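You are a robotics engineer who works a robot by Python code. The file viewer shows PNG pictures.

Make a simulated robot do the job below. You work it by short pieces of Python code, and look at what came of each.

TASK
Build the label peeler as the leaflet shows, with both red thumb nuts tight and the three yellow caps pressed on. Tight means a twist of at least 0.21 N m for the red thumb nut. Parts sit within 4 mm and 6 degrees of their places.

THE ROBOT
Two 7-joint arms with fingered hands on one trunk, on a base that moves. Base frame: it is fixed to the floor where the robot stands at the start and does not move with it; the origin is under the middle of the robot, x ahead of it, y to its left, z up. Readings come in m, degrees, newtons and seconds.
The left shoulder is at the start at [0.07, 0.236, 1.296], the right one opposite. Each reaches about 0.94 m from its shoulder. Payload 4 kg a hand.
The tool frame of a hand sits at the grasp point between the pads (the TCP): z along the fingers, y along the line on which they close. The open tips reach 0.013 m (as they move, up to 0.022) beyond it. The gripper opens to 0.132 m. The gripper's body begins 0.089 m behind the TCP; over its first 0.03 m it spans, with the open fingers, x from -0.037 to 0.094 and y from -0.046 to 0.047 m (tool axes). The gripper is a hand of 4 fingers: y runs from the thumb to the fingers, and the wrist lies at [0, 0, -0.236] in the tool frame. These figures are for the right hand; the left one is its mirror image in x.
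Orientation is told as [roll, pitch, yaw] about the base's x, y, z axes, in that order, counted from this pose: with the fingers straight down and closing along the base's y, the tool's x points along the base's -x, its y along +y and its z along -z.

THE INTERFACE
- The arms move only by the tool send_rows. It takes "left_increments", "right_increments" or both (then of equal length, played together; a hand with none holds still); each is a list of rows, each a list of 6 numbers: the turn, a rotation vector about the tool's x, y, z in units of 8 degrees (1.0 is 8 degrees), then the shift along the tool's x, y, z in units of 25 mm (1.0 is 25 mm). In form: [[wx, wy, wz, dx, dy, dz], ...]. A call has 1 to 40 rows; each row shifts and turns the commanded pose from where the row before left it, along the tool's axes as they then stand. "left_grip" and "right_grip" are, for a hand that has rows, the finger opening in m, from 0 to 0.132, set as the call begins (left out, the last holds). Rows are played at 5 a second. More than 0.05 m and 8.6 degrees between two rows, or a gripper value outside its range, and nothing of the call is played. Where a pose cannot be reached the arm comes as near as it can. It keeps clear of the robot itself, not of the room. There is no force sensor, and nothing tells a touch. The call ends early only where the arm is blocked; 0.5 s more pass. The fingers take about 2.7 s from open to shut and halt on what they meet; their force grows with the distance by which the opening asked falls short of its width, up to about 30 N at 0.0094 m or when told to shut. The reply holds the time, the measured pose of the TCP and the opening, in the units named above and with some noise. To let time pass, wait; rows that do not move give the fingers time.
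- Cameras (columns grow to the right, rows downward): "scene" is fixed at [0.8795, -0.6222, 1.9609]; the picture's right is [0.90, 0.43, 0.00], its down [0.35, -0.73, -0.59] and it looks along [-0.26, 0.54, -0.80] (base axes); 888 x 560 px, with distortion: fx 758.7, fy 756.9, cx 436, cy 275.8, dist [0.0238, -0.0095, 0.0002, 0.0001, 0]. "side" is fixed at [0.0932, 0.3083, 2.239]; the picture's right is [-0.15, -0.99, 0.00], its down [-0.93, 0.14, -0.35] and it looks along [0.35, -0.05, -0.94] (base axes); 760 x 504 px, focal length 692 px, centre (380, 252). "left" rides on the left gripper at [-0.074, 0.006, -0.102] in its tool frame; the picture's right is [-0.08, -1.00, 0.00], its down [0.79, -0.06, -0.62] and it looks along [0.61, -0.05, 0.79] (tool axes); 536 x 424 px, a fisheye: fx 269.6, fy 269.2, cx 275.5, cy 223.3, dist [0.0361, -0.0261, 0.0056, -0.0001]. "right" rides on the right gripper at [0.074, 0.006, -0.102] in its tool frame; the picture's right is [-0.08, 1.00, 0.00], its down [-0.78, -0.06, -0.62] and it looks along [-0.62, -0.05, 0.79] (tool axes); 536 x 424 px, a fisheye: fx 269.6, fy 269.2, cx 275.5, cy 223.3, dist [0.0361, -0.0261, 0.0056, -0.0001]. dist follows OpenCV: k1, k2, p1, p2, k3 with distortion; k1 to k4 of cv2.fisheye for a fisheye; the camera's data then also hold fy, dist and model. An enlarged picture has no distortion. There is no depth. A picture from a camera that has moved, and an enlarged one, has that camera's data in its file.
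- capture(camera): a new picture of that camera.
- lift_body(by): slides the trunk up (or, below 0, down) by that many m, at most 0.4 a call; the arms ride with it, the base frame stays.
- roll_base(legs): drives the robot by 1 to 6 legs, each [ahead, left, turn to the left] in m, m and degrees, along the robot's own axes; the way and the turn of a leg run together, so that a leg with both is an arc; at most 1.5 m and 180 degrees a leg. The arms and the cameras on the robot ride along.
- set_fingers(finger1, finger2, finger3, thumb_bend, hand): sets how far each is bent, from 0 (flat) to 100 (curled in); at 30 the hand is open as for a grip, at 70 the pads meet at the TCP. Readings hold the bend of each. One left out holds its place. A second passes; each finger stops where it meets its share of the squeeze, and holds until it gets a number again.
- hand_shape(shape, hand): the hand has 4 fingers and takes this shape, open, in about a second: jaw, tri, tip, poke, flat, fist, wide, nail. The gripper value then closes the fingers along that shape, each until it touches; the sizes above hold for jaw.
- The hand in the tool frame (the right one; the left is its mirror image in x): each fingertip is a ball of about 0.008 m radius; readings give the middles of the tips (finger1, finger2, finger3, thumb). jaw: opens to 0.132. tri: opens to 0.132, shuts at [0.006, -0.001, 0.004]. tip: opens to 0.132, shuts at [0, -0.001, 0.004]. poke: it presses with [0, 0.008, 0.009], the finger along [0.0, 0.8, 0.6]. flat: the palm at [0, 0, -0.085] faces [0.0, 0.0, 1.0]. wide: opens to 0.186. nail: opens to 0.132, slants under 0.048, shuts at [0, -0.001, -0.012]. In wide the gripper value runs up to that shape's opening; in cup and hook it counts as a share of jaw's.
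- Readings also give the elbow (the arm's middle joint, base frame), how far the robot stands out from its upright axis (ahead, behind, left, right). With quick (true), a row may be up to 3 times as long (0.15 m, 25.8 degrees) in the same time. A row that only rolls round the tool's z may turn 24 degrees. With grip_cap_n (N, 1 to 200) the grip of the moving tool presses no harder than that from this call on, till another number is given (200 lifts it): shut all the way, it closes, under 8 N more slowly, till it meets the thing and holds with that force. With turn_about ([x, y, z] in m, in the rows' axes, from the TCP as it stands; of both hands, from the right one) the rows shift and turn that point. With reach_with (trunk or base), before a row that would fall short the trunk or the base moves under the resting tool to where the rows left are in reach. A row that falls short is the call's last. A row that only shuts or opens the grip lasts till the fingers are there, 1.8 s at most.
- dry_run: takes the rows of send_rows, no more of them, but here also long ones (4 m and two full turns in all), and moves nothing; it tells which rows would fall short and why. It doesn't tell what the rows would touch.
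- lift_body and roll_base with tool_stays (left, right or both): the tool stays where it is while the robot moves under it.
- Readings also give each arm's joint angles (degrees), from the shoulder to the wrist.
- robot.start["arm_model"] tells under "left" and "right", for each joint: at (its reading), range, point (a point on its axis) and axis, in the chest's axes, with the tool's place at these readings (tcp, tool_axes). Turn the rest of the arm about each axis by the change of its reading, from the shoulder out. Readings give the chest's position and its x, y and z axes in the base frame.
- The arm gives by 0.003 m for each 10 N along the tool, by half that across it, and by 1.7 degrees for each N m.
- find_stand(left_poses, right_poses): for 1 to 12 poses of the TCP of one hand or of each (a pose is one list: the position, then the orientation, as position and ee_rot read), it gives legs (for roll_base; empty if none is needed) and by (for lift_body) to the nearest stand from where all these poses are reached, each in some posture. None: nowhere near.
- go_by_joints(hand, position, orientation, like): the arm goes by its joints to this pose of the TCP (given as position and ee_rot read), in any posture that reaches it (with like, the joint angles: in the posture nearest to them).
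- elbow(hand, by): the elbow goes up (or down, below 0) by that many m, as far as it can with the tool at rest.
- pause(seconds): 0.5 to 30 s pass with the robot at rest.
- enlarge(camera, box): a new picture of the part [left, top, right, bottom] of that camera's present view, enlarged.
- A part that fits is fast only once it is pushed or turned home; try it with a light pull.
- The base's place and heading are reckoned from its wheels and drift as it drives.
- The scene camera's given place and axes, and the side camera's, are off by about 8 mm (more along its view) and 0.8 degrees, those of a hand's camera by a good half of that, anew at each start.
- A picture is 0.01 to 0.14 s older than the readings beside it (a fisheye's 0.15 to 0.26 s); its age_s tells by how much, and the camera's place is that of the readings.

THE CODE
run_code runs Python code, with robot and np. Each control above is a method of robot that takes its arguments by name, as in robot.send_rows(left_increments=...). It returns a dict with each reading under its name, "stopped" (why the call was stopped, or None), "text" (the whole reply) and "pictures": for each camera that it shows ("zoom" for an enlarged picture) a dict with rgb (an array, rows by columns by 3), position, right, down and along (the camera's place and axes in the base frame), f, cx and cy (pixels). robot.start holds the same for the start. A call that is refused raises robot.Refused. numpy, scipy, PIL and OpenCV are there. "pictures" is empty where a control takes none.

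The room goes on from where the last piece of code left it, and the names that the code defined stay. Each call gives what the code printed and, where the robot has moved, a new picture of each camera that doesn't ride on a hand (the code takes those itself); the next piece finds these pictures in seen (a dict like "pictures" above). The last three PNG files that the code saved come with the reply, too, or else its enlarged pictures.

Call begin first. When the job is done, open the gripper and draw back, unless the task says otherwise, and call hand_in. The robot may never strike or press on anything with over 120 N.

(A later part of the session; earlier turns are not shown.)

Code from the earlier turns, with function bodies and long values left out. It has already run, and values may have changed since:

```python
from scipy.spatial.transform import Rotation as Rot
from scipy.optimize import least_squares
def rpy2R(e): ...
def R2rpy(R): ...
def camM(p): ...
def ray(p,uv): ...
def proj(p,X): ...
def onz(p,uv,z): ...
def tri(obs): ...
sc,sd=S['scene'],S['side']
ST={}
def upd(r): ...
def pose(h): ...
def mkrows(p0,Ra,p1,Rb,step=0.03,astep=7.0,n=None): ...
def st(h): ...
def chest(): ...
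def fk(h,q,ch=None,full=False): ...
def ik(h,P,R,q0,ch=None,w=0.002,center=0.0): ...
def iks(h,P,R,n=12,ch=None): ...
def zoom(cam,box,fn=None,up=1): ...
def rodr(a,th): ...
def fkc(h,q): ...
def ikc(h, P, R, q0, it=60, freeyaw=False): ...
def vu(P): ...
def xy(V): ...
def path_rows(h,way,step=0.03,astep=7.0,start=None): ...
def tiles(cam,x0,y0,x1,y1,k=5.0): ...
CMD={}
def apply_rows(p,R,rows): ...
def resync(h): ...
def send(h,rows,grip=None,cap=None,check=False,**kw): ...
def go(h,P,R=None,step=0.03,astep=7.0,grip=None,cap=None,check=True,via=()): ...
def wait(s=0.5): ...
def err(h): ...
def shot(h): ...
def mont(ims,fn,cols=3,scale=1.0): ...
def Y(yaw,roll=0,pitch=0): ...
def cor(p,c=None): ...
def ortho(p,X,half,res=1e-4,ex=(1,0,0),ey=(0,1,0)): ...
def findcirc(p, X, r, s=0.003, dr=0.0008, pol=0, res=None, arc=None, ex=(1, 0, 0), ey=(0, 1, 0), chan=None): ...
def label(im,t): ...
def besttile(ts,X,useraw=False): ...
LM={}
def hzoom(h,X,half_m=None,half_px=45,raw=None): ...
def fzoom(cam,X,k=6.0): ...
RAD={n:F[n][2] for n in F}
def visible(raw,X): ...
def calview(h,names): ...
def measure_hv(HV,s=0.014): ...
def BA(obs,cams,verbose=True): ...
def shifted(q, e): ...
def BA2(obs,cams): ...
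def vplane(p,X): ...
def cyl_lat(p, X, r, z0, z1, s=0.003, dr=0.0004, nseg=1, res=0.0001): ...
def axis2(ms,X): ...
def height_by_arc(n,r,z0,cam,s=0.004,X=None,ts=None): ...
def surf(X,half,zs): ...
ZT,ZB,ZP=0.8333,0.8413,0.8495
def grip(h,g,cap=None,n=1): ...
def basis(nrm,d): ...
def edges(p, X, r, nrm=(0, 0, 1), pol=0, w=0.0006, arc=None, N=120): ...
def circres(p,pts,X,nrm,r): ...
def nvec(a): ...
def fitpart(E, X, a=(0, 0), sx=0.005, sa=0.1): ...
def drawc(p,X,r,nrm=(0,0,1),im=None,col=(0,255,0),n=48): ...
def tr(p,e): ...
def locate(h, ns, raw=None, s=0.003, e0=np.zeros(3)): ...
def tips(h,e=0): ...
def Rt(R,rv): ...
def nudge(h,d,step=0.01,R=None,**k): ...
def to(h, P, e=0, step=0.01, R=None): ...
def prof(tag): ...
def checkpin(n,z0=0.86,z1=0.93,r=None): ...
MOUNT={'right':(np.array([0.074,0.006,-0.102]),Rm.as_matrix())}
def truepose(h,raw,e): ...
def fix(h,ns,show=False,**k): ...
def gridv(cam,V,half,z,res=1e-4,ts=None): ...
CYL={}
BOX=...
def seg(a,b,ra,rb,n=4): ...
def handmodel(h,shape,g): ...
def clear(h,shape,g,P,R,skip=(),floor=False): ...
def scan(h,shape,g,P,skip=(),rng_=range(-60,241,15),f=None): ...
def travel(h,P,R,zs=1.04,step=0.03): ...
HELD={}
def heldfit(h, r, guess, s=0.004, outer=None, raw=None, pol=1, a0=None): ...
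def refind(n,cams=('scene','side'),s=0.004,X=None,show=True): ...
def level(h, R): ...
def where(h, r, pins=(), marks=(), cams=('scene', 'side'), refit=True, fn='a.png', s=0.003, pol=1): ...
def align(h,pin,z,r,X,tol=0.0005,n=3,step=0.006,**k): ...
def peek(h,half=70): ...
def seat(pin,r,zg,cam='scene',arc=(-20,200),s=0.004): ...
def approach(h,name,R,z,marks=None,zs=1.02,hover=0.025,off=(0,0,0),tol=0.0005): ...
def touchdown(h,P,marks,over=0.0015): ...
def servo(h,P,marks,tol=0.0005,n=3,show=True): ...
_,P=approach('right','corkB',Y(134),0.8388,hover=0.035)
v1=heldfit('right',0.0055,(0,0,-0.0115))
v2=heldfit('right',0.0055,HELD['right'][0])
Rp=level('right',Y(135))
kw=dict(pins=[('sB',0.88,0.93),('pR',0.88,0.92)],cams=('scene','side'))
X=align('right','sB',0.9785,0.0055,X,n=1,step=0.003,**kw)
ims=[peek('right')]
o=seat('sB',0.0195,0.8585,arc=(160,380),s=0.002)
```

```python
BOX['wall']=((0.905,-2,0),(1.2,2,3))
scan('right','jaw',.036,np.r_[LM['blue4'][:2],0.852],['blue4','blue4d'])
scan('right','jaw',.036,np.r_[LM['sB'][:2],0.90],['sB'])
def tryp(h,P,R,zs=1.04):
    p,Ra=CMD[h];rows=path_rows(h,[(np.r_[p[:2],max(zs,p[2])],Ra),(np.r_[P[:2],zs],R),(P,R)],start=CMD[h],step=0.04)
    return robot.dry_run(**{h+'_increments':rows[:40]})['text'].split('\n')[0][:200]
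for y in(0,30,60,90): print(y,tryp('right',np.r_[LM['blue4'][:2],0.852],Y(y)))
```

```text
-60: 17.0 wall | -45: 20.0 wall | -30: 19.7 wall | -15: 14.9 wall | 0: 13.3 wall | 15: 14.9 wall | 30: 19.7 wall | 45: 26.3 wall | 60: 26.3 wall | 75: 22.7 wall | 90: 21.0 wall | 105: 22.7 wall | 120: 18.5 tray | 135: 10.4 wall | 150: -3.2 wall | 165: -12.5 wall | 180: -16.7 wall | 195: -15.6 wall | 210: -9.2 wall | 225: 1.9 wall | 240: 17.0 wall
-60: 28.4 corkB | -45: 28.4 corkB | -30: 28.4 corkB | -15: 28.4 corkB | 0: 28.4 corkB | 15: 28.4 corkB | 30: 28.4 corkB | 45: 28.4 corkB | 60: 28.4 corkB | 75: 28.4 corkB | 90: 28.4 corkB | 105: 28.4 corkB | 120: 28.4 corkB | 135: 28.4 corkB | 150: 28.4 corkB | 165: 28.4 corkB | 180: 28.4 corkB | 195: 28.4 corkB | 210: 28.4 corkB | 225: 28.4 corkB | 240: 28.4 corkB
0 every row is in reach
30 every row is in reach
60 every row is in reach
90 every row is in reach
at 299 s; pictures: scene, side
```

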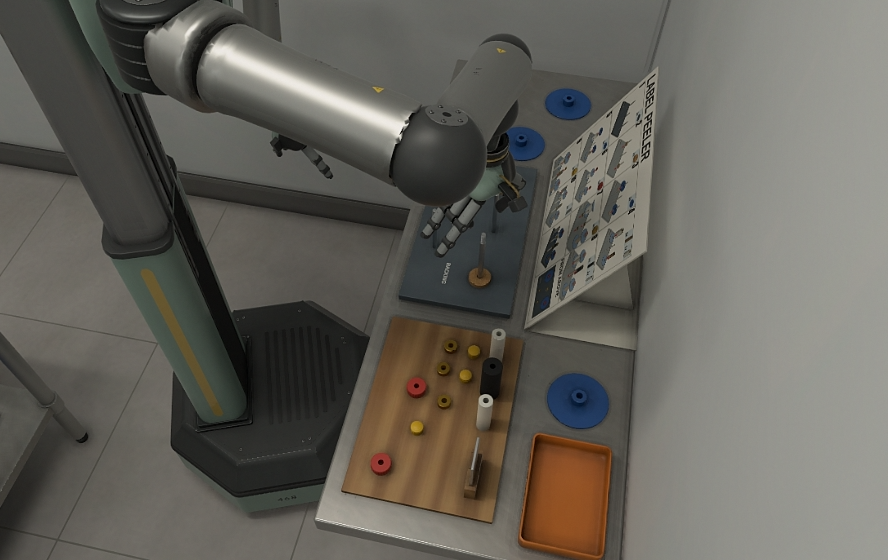

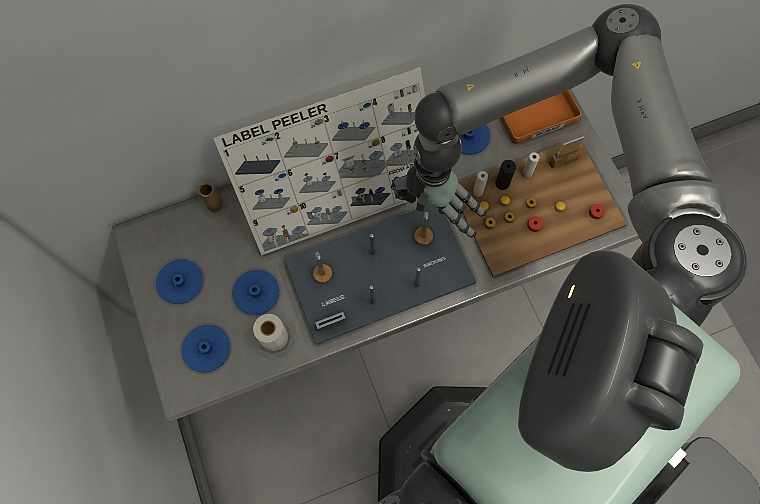

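```python
def pathclear(h,shape,g,way,skip=()):
    p,R=CMD[h];worst=(1e9,'')
    for P,Rb in way:
        rv=Rot.from_matrix(R.T@Rb).as_rotvec();n=max(2,int(max(np.linalg.norm(P-p)/0.015,np.linalg.norm(rv)/0.15)))
        for t in np.linspace(0,1,n+1): worst=min(worst,clear(h,shape,g,p+(P-p)*t,R@Rot.from_rotvec(rv*t).as_matrix(),skip)[0])
        p,R=np.array(P),Rb
    return worst
def armv(h): return np.array([vu(p) for p in fk(h,ST[h+'_joint angles'],full=True)[2][3:6]])
way=[(xy((0.63,-0.03,1.04)),Y(135)),(xy((0.66,-0.21,1.04)),Y(60)),(xy((0.79,-0.21,1.02)),Y(60))]
print(pathclear('right','jaw',.036,way))
nudge('right',[0,0,0.02]);upd(robot.hand_shape(shape='jaw',hand='right'));grip('right',0.036)
go('right',*way[-1],via=way[:-1]);print(armv('right'))
_,P=approach('right','blue4',Y(60),0.8515,zs=1.0);print(armv('right'))
nudge('right',[0,0,-0.003]);wait();fix('right',['blue4'],True)
mont([hzoom('right',CMD['right'][0],half_px=110),fzoom('scene',LM['blue4']+[0,0,.02],5)],'a.png',3);st('right')
```

```text
(np.float64(27.2), 'sB')
[[ 0.5626 -0.3544  1.431 ]
 [ 0.7819 -0.2056  1.335 ]
 [ 0.786  -0.21    1.2568]]
  off mm [-0.31  0.03  0.76] true-cmd [-0.6  0.8 -2.3]
[[ 0.5874 -0.267   1.3348]
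 [ 0.8069 -0.1975  1.1722]
 [ 0.8184 -0.213   1.0962]]
e [ 1.29  1.75 -3.03] res 0.008 ['blue4'] true-cmd [-0.72  1.69 -2.35] [ 0.09  0.23 -0.2 ]
right t 312.6 pos [0.8476, -0.0192, 0.8552] rot [0.3, -0.1, 72.8] gap 0.0358 j [72.2, 40.1, -117.7, 47.1, -50.8, 14.6, -23.6] stopped None
at 313 s; pictures: scene, side, a.png
```

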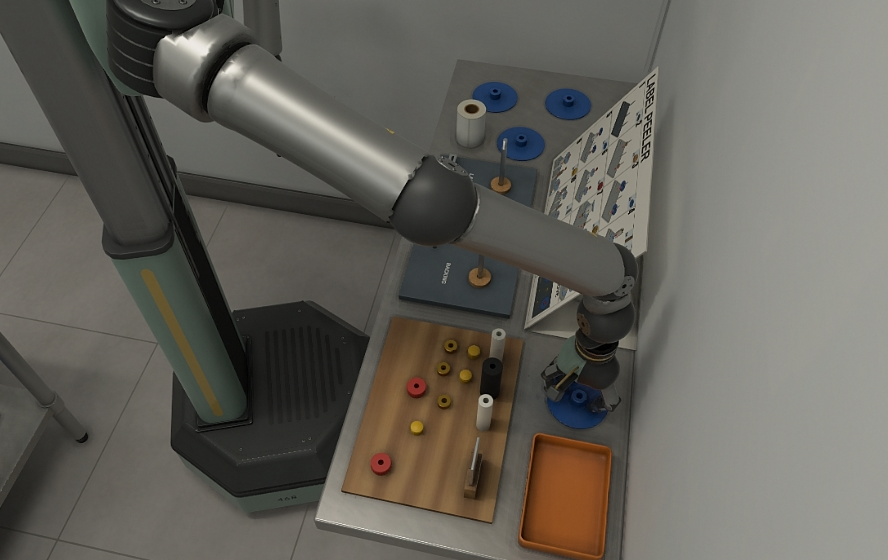

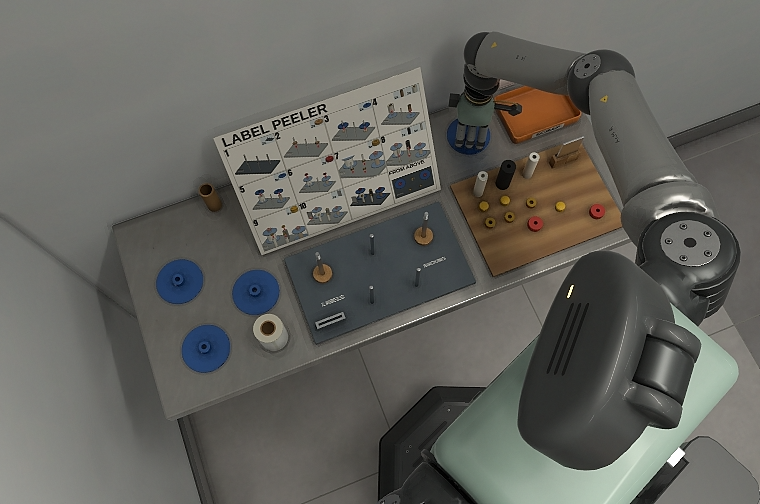

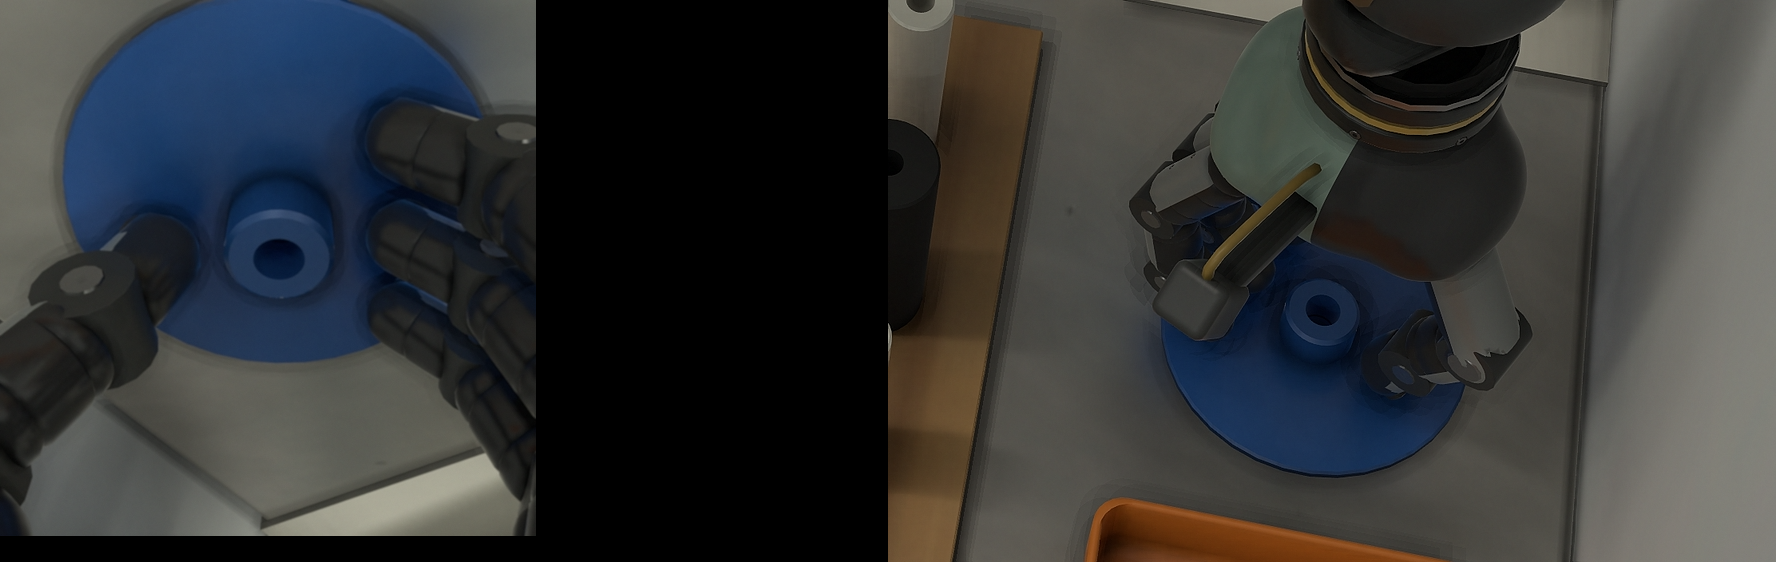

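```python
def discfix(h,n,e0,raw=None,zd=0.8355):
    raw=raw or shot(h);D=np.r_[LM[n][:2],LM[n][2]-0.0158];up=np.array([0,0,1.])
    z1=cor(hzoom(h,LM[n]-e0,raw=raw));z2=cor(hzoom(h,D-e0,half_px=115,raw=raw));o=findcirc(tr(z1,e0),LM[n],0.00545,s=0.004,dr=0.0003,pol=1)
    p1=edges(tr(z1,e0),o['X'],o['r'],pol=1,w=3e-4);e=e0-(o['X']-LM[n]);r=0.00545
    for w in(0.0015,0.0006):
        p2=edges(tr(z2,e),D,0.04975,w=w,arc=(200,340))
        p3=edges(tr(z2,e),D,0.04975,w=w,arc=(20,160));
        s=least_squares(lambda x:np.r_[circres(tr(z1,x[:3]),p1,LM[n],up,x[3])/5e-5,circres(tr(z2,x[:3]),np.r_[p2,p3],D,up,0.04975)/1.5e-4],np.r_[e,r],x_scale=1e-3,loss='cauchy');e=s.x[:3];r=s.x[3]
    return e,r,drawc(tr(z2,e),D,0.04975),raw
e,r,v,raw=discfix('right','blue4',np.zeros(3));print(e*1e3,r,truepose('right',raw,e)[0]-LM['blue4']);mont([v],'a.png',1,1.5)
```

```text
[ 0.6422  0.3102 -0.9971] 0.005544331355351407 [-0.0011 -0.0005  0.0029]
at 313 s; pictures: a.png
```

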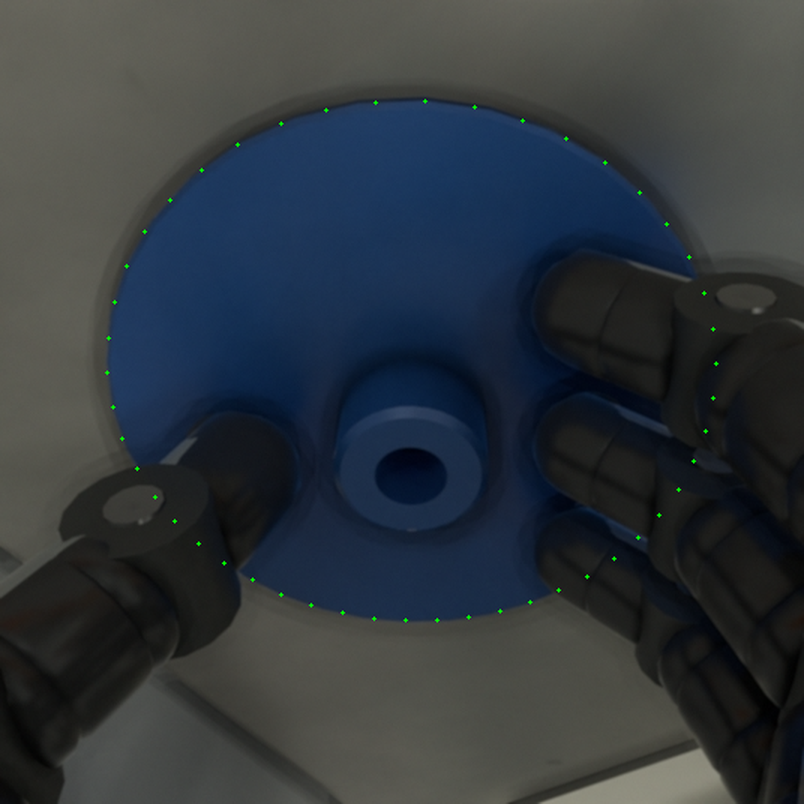

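```python
for n in['blue1','blue2','blue3','blue4']:RAD[n]=0.00554
for n in['brass1','brass2','brass3','white1','white2','black']:RAD[n]=0.00452
RAD['redA']=RAD['redB']=0.00432
servo('right',np.r_[LM['blue4'][:2],0.852],['blue4'])
grip('right',0.015,n=3);wait();print(ST['right_finger_gap'],ST['right_fingertips'])
v1=heldfit('right',0.00554,(0,0,0.0005))
nudge('right',[0,0,0.012],step=0.004);wait();print(ST['right_finger_gap']);v2=heldfit('right',0.00554,HELD['right'][0])
wait(2);v3=heldfit('right',0.00554,HELD['right'][0]);print(ST['right_finger_gap'],ST['right_fingertips'])
mont([v1,v2,peek('right',120)],'a.png')
```

```text
off mm [-1.03 -0.41  2.22] true-cmd [-1.3  0.3 -0.3]
  off mm [-0.91 -0.32  0.07] true-cmd [-2.2  0.  -0.2]
  off mm [ 0.36  0.2  -0.03] true-cmd [-1.8  0.2 -0.3]
0.015 [[0.0233, 0.0103, 0.0038], [-0.0003, 0.0202, 0.0067], [-0.0233, 0.0117, 0.0046], [-0.0005, -0.0162, 0.0033]]
held at [0.32 4.02 0.71] tilt(tool x,y) deg [-0.02  1.2 ] world tilt [-0.78  0.35] res 0.001
0.0161
held at [0.21 1.54 1.27] tilt(tool x,y) deg [0.06 0.84] world tilt [-0.63  0.16] res 0.001
held at [0.26 0.89 1.24] tilt(tool x,y) deg [-0.07  0.47] world tilt [-0.24  0.16] res 0.000
0.0148 [[0.0224, 0.0124, 0.0056], [-0.0001, 0.019, 0.0064], [-0.0228, 0.0129, 0.0048], [0.0002, -0.0175, 0.005]]
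at 321 s; pictures: scene, side, a.png
```

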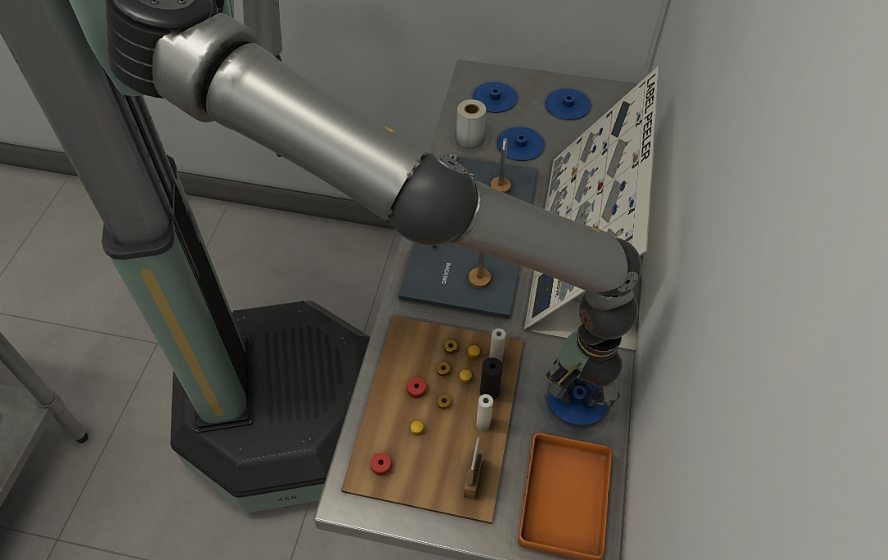

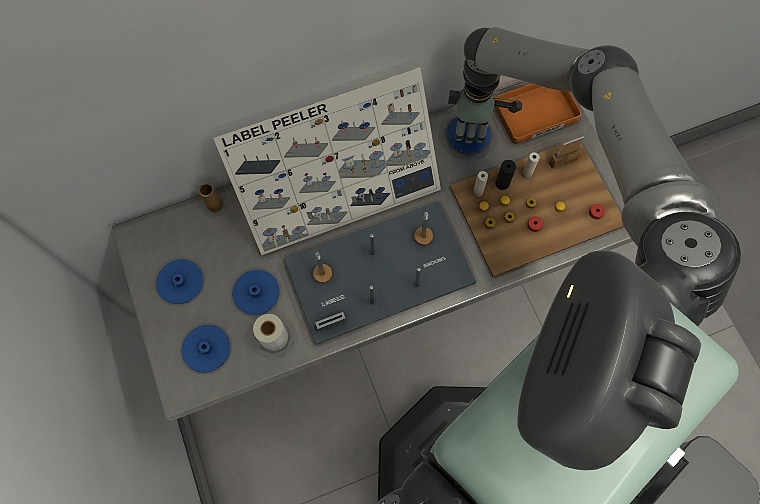

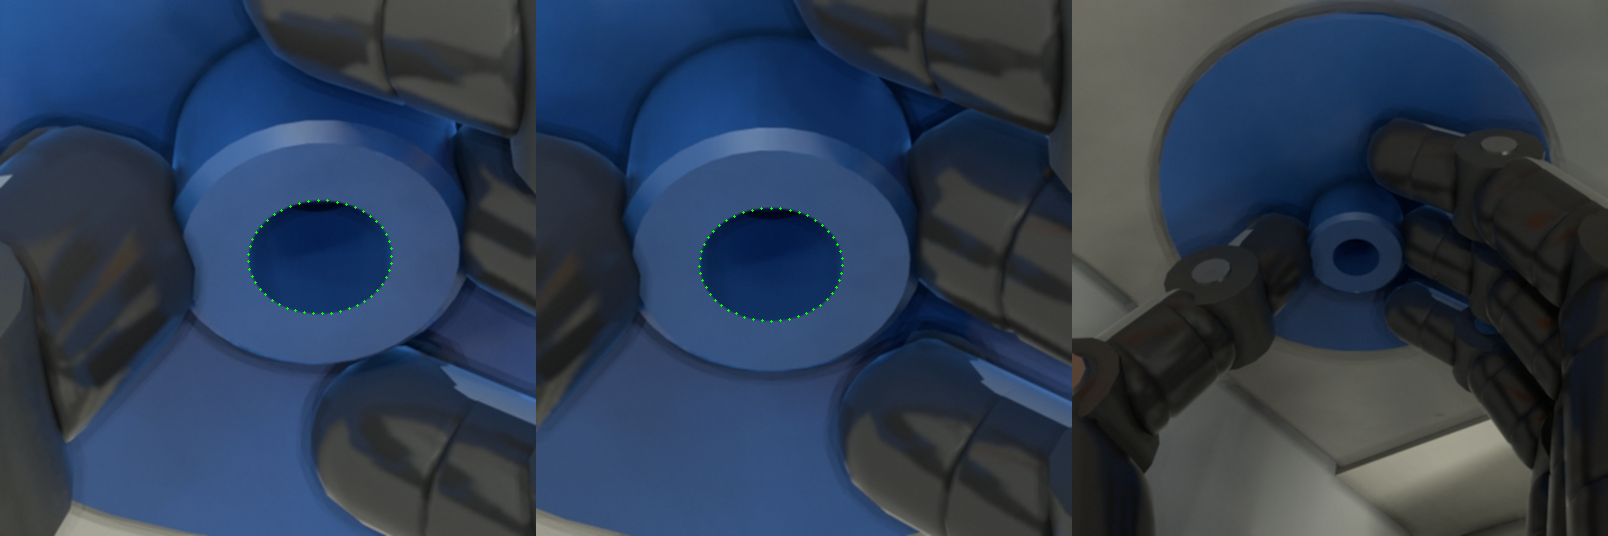

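```python
nudge('right',[0,0,0.05],step=0.012);wait();heldfit('right',0.00554,HELD['right'][0])
Rp=level('right',Y(60))
go('right',np.r_[LM['sB'][:2],1.025]-Rp@HELD['right'][0],Rp,via=[(np.r_[CMD['right'][0][:2],1.0],Y(60)),(xy((0.68,-0.21,1.03)),Y(60))],step=0.02);wait()
kw=dict(pins=[('sB',0.865,0.885),('pM',0.88,0.92)],cams=('scene','side'))
X,nr=where('right',0.00554,**kw);print((X-LM['sB'])*1e3)
mont([shot('right'),fzoom('scene',X),fzoom('side',X)],'b.png',3,0.7);st('right')
```

```text
held at [0.21 1.13 1.51] tilt(tool x,y) deg [-0.25  1.74] world tilt [-1.3   0.72] res 0.000
held at [0.17 1.46 1.87] tilt(tool x,y) deg [-0.18  2.33] world tilt [-0.43  0.2 ] res 0.001
  used ['prior', 'scene'] e [ 0.72 -0.71 -0.79] sig [0.27 0.75 0.91] chi [-0.  -0.1]
[-2.3361  1.072  47.4642]
right t 328.8 pos [0.6145, 0.1353, 1.027] rot [1.8, 0.0, 72.8] gap 0.0163 j [89.9, 44.5, -107.7, 110.5, -72.4, -4.7, 25.9] stopped None
at 329 s; pictures: scene, side, a.png, b.png
```

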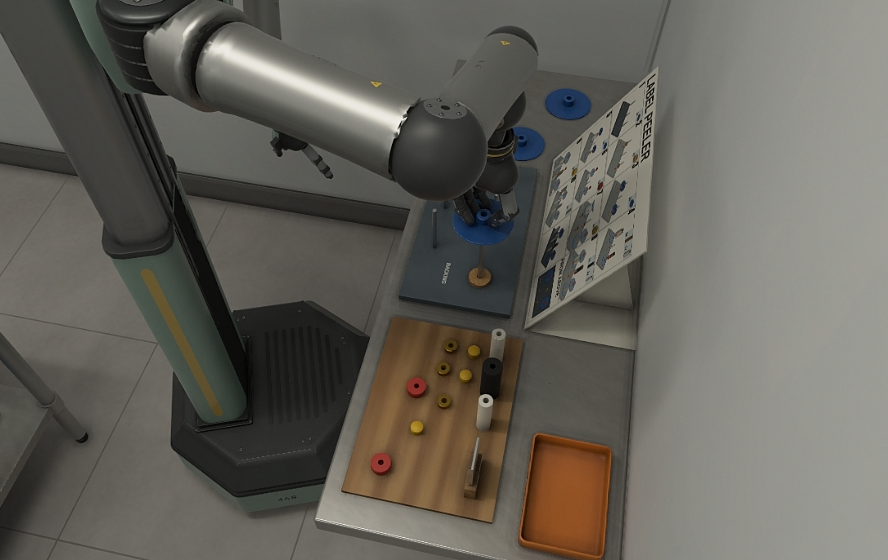

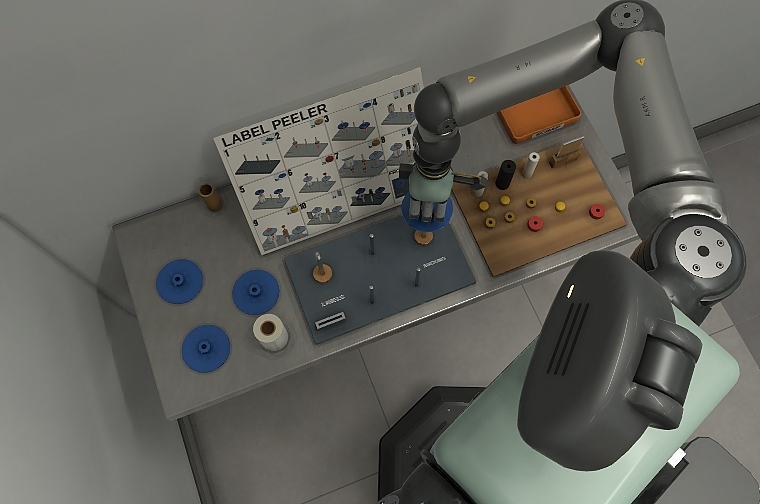

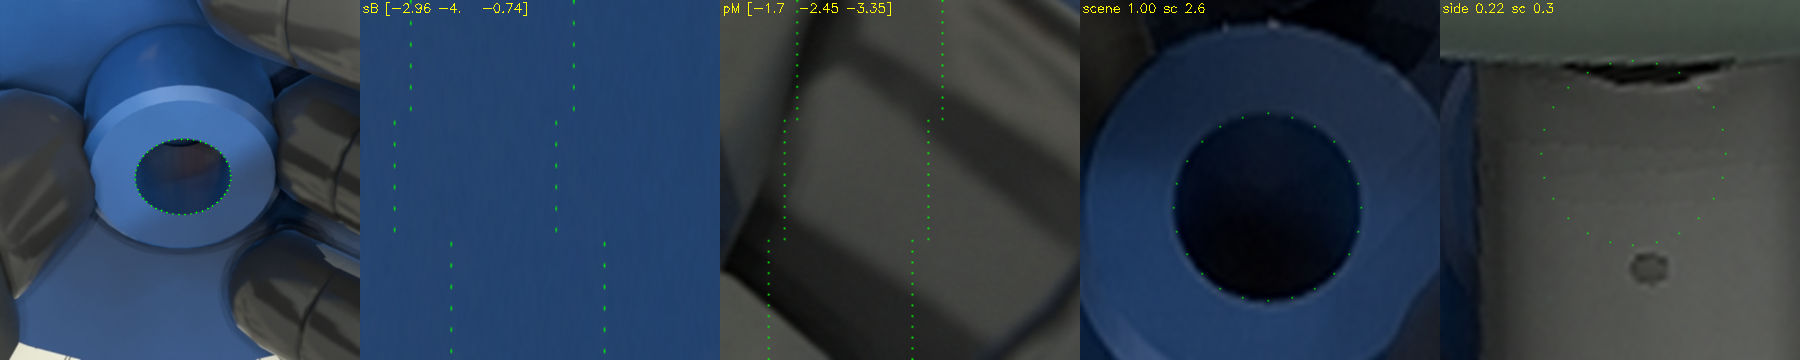

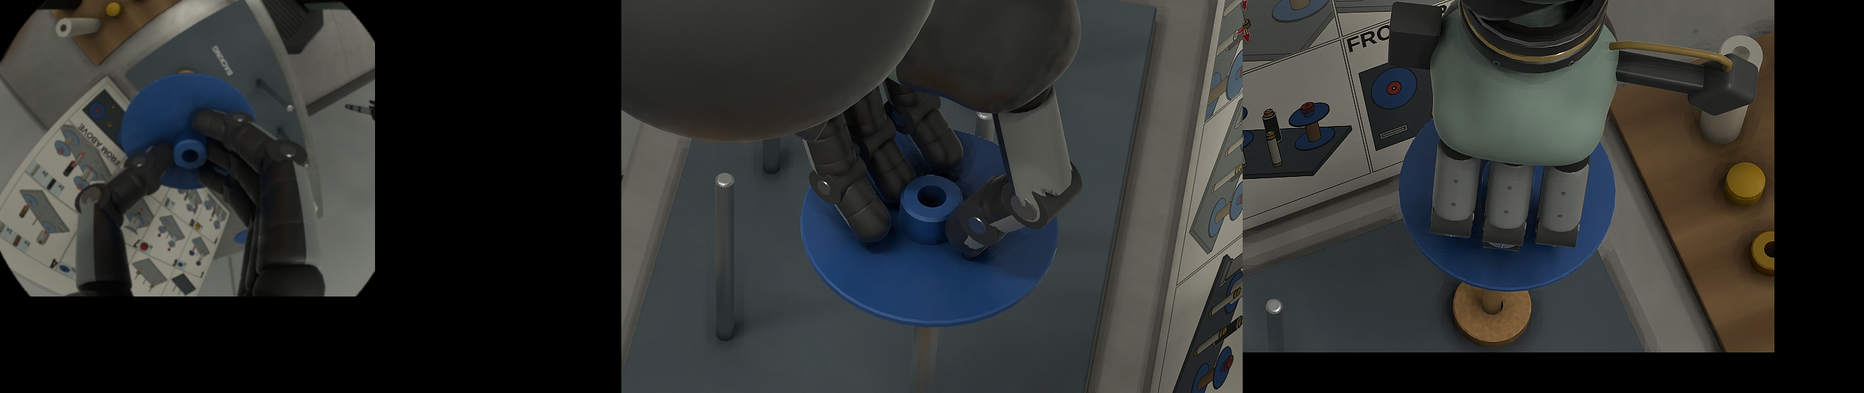

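```python
def chanpic(p,ch): q=dict(p);g=p['rgb'].astype(np.float32)@np.array(ch,np.float32);q['rgb']=np.repeat(g[...,None],3,2);return q
def flange_fit(X,nr,fn='a.png',cams=('scene','side')):
    a=nr[:2]/nr[2];T={c:cor(fzoom(c,X-[0,0,0.012])) for c in cams};B={c:chanpic(T[c],(-1,0,1)) for c in cams}
    hole=[]
    for c,t in T.items():
        ex,ey=basis(nr,X-t['position']);o=findcirc(t,X,0.00545,s=0.004,dr=0.00015,pol=1,ex=ex,ey=ey)
        if o['inl']>0.85 and o['score']>1.2: hole.append((t,edges(t,o['X'],o['r'],nr,pol=1,w=3e-4),0.00545,0))
    for w in(0.003,0.0012,0.0006):
        E=list(hole)
        for c in cams:
            for arc,off in(((10,170),-0.0178),((190,350),-0.0158)):
                pts=edges(B[c],X+nvec(a)*off,0.04975,nvec(a),pol=-1,w=w,arc=arc,N=80)
                if len(pts)>5:E.append((T[c],pts,0.04975,off))
        x0=np.r_[X,a]
        def f(x):
            n=nvec(x[3:]);return np.r_[np.concatenate([circres(p,pts,x[:3]+n*o,n,r)/(6e-5 if o==0 else w/4) for p,pts,r,o in E]),(x[:3]-x0[:3])/0.003,(x[3:]-x0[3:])/0.03]
        s=least_squares(f,x0,x_scale=[1e-3]*3+[.01]*2,loss='cauchy');X,a=s.x[:3],s.x[3:]
    n=nvec(a);vis=[drawc(T[c],X+n*-0.0158,0.04975,n,drawc(T[c],X,0.0055,n,n=16)) for c in cams]
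    if fn:mont([v[30:480,v.shape[1]//2-220:v.shape[1]//2+220] for v in vis],fn,2)
    print('  flange: hole cams',len(hole),'tilt',np.round(np.degrees(a),2),'res %.2f'%np.median(np.abs(s.fun)))
    return X,n
def falign(h,pin,z,X,nr,n=3,tol=0.0005,step=0.006,lev=True):
    T=np.r_[LM[pin][:2],z]
    for i in range(n):
        # aim the bottom of the bore at the axis
        Rn=CMD[h][1]
        if lev and np.degrees(np.linalg.norm(nr[:2]))>0.6: Rn=Rot.from_rotvec(np.cross(nr,[0,0,1.])).as_matrix()@Rn;nr=np.array([0,0,1.])
        nudge(h,T-X+np.r_[nr[:2]*0.018,0],step=step,R=Rn);wait();X,nr=flange_fit(T+np.r_[nr[:2]*0.018,0],nr);d=X-nr*0.018+[0,0,0.018]-T;print('off',np.round(d*1e3,2),'z %.4f'%X[2])
        if np.linalg.norm(d[:2])<tol and abs(d[2])<0.002:break
    return X,nr
X,nr=flange_fit(X,nr);print((X-LM['sB'])*1e3)
X,nr=falign('right','sB',0.999,X,nr)
```

```text
flange: hole cams 1 tilt [ 0.65 -0.28] res 0.86
[-2.3322  0.8498 47.6668]
  flange: hole cams 1 tilt [-0.03  0.44] res 0.74
off [0.62 0.04 1.03] z 1.0000
  flange: hole cams 1 tilt [0.   0.31] res 0.73
off [-0.5   0.21  0.15] z 0.9991
  flange: hole cams 1 tilt [0.11 0.24] res 0.72
off [-0.31 -0.17 -0.62] z 0.9984
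at 334 s; pictures: scene, side, a.png
```

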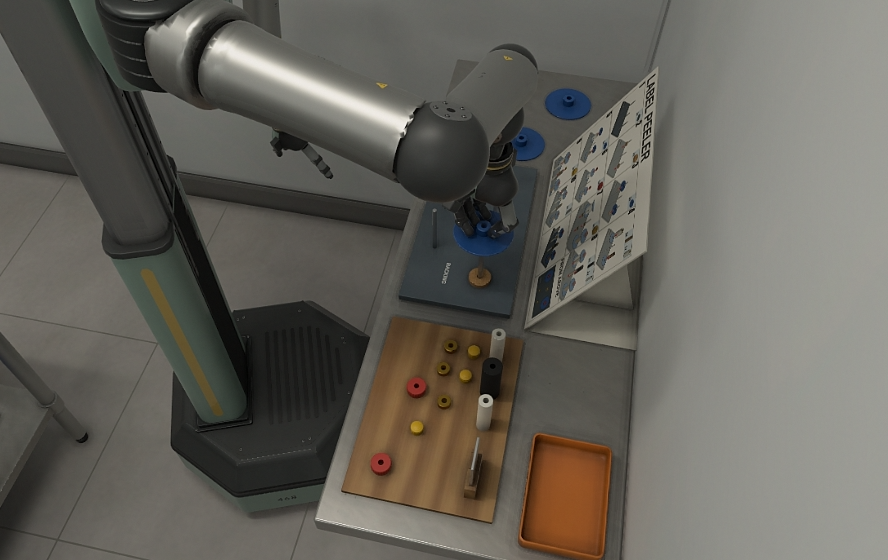

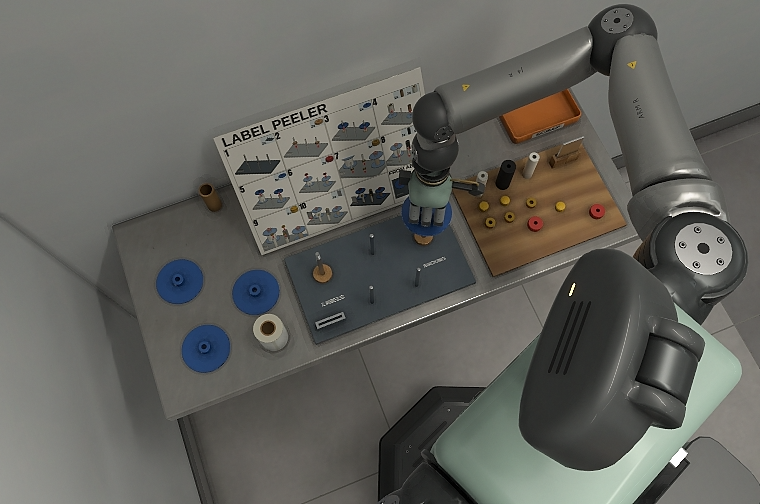

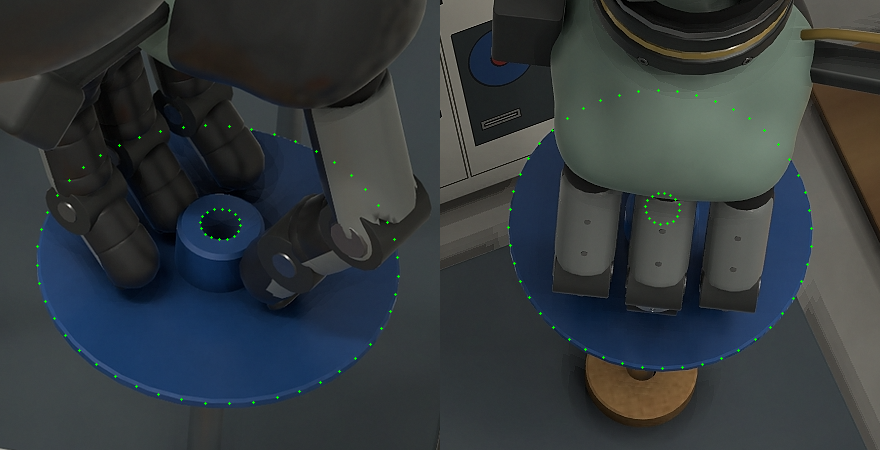

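```python
X,nr=falign('right','sB',0.977,X,nr,n=1,step=0.003,lev=False);ims=[peek('right')]
X,nr=falign('right','sB',0.960,X,nr,n=1,step=0.002,lev=False);ims.append(peek('right'))
if X[2]<0.9615:
    X,nr=falign('right','sB',0.900,X,nr,n=1,step=0.004,lev=False);ims.append(peek('right'))
mont(ims,'b.png',3,0.7)
```

```text
flange: hole cams 0 tilt [-0.26  0.33] res 0.65
off [ 0.03  0.44 -0.24] z 0.9768
  flange: hole cams 0 tilt [-1.13  0.66] res 0.48
off [ 0.24  0.36 -1.23] z 0.9588
  flange: hole cams 0 tilt [-1.59 -1.25] res 0.72
off [ 0.58 -0.31  1.09] z 0.9011
at 342 s; pictures: scene, side, a.png, b.png
```

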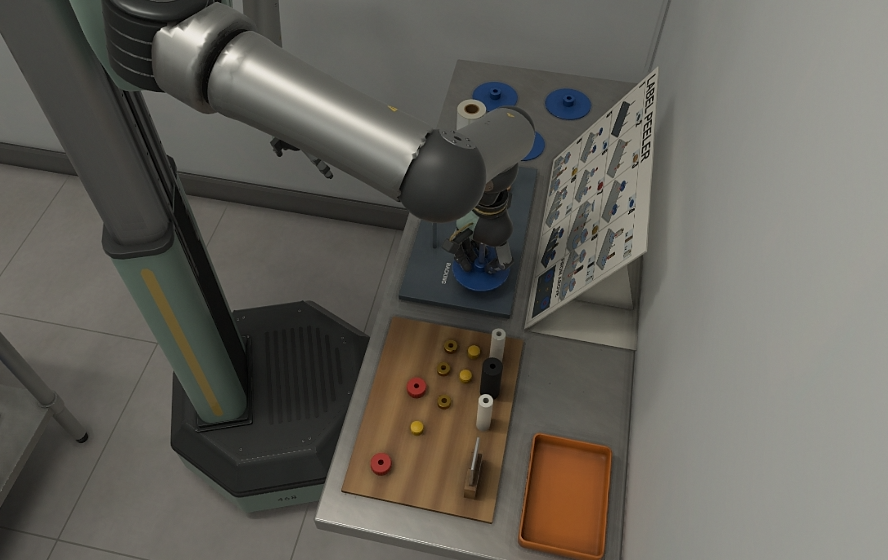

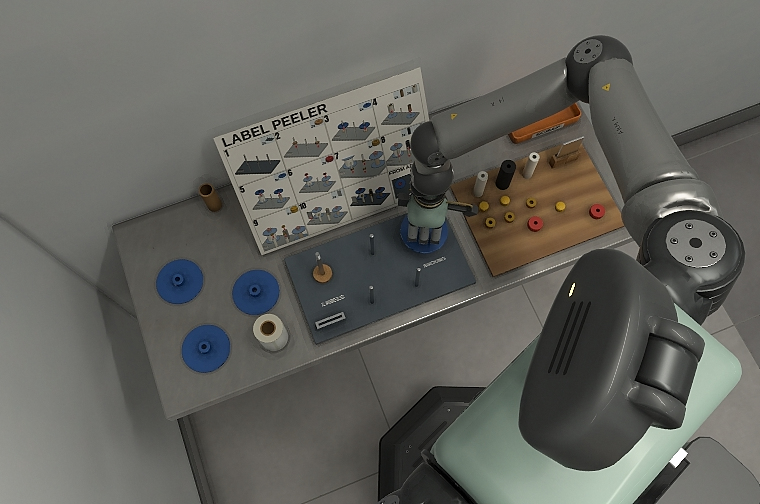

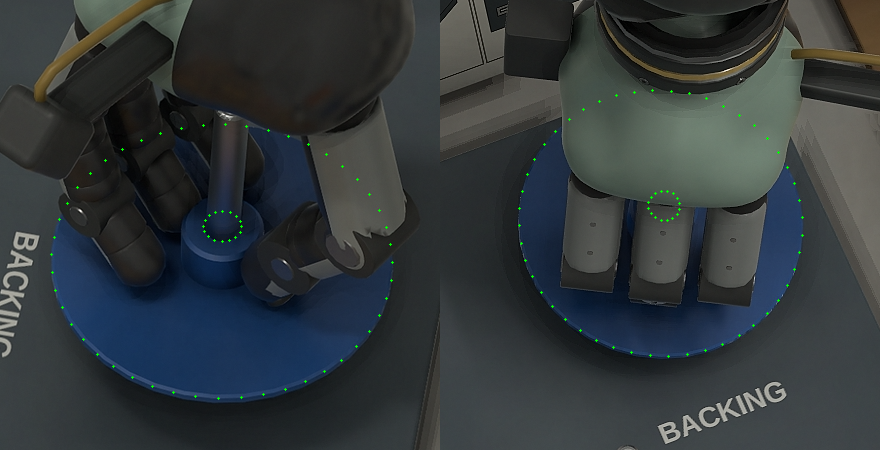

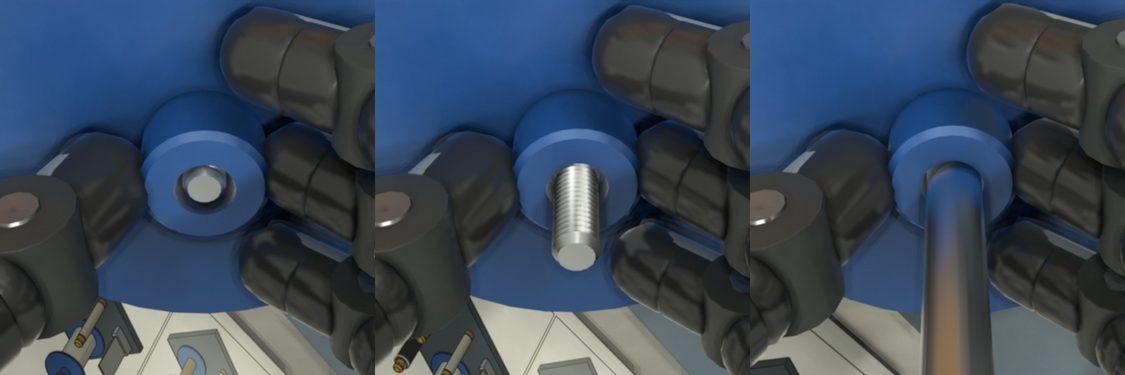

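```python
grip('right',0.04);wait();nudge('right',[0,0,0.14],step=0.025)
go('right',xy((0.52,-0.22,1.06)),Y(30))
X,nr=flange_fit(np.r_[LM['sB'][:2],0.8765],np.array([0,0,1.]));print(X-np.r_[LM['sB'][:2],0])
del CYL['blue4'],CYL['blue4d'];CYL['flB']=(LM['sB'][:2].copy(),.05,ZP,0.861);CYL['hubB']=(LM['sB'][:2].copy(),.012,ZP,0.8765)
print(ST['robot x, y, heading'],vu(ST['robot x, y, heading'][:2]),ST['stands out'])
print('cart leg',vu(onz(cor(sc),(82,437),0.0)))
upd(robot.roll_base(legs=[[0,0,-20.8],[0.005,-0.025,0]]));print(ST['robot x, y, heading'],vu(ST['robot x, y, heading'][:2]),ST['stopped']);st('right');st('left')
```

```text
flange: hole cams 0 tilt [ 0.18 -0.2 ] res 0.60
[ 0.0001 -0.      0.8764]
[0.1117, 0.0549, 33.8] [0.1212 0.0284] [0.361, 0.288, 0.535, 0.653]
cart leg [-0.416 -0.126  0.   ]
[0.1238, 0.0323, 13.6] [0.1279 0.0036] None
right t 351.6 pos [0.4864, -0.2622, 1.0618] rot [0.2, 0.1, 22.9] gap 0.0402 j [93.0, 88.6, -110.5, 140.4, -78.5, -13.3, 41.0] stopped None
left t 351.6 pos [0.1924, 0.4366, 0.6215] rot [0.2, -15.1, 54.1] gap 0.1318 j [20.2, 43.9, -118.8, 72.3, 10.0, -37.7, -124.3] stopped None
at 352 s; pictures: scene, side, a.png
```

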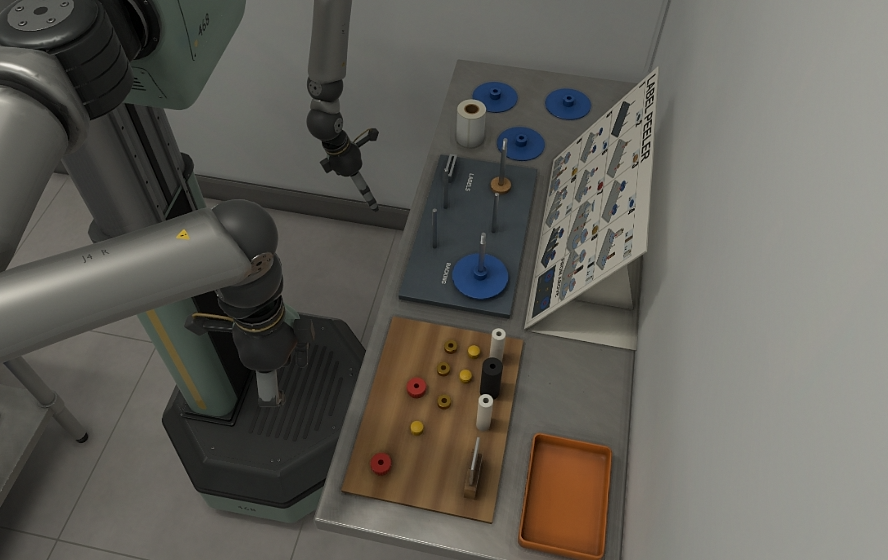

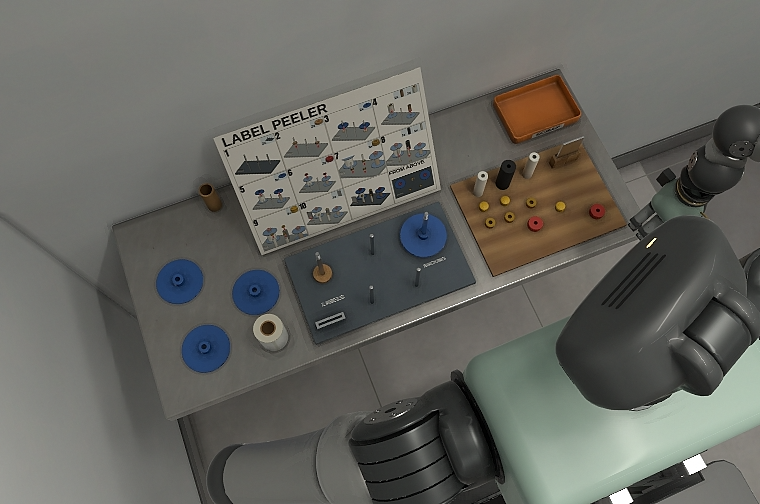

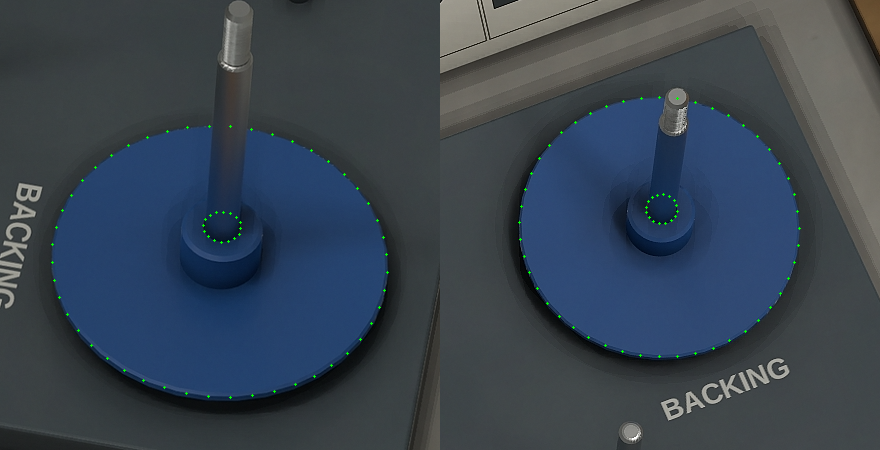

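```python
OFF=np.zeros(3) # dx, dy, dtheta about the point OC
OC=np.array([0.6,0.2,0])
def offR(o=None): return Rot.from_rotvec([0,0,(OFF if o is None else o)[2]]).as_matrix()
def toW(p,o=None): o=OFF if o is None else o;return OC+offR(o)@(np.array(p,float)-OC)+[o[0],o[1],0]
def picW(p,o=None):
    q=dict(p);q['position']=toW(p['position'],o)
    for k in('right','down','along'):q[k]=offR(o)@p[k]
    return q
def pose(h): return toW(ST[h+'_position']),offR()@rpy2R(ST[h+'_ee_rot'])
def shot(h):
    p=picW(robot.capture(camera=h)['pictures'][h]);p['cam']=h;p['tcp']=pose(h);return p
def hzoom(h,X,half_m=None,half_px=45,raw=None):
    raw=raw or shot(h);pc=cor(raw);uv=proj(pc,X)
    if half_m: half_px=max(45,half_m/np.linalg.norm(np.array(X)-pc['position'])*270)
    b=[uv[0]-half_px,uv[1]-half_px,uv[0]+half_px,uv[1]+half_px]
    b=[max(b[0],0),max(b[1],0),min(b[2],536),min(b[3],424)]
    z=picW(zoom(h,b));z['cam']=h;z['tcp']=raw['tcp'];return z
resync('left');resync('right')
Mr=MOUNT['right'][1];Ml=np.diag([-1,1,1])@Mr@np.diag([-1,1,1]);MOUNT['left']=(np.array([-0.074,0.006,-0.102]),Ml);print(Ml.T)
way=[(xy((0.30,0.37,0.80)),Y(60,0,-15)),(xy((0.36,0.35,1.0)),Y(100,0,-10)),(xy((0.42,0.35,1.04)),Y(140)),(xy((0.52,0.42,1.02)),Y(180))]
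print(pathclear('left','jaw',.132,way))
go('left',*way[-1],via=way[:-1],grip=0.1);st('left');print(ST['stands out'],vu(ST['left_elbow']))
HVL=[]
def calviewL(names):
    wait(0.5);raw=shot('left');out=[]
    for n in names:
        if visible(raw,LM[n]): out.append((n,hzoom('left',LM[n],raw=raw)))
    HVL.append((raw,out));print(err('left'),[o[0] for o in out],ST['left_joint angles'],ST['stands out'])
namesL=['blue1','blue2','blue3','roll','core']
calviewL(namesL);mont([HVL[-1][0]],'a.png')
```

```text
[[-0.0769 -0.997  -0.0005]
 [ 0.7851 -0.0603 -0.6164]
 [ 0.6146 -0.0478  0.7874]]
(np.float64(93.2), 'roll')
left t 357.3 pos [0.4107, 0.5294, 1.0183] rot [0.4, 0.3, -166.8] gap 0.0971 j [83.5, 77.9, -102.6, 114.6, -72.6, -9.0, 34.9] stopped None
[0.46, 0.288, 0.641, 0.653] [0.2911 0.5734 1.4214]
(array([-1.193,  3.49 , -1.6  ]), array([-0.3219, -0.3826,  0.099 ])) ['blue1', 'blue2', 'blue3', 'roll'] [83.4, 77.9, -102.6, 114.6, -72.6, -9.1, 34.9] [0.461, 0.288, 0.641, 0.653]
at 358 s; pictures: scene, side, a.png
```

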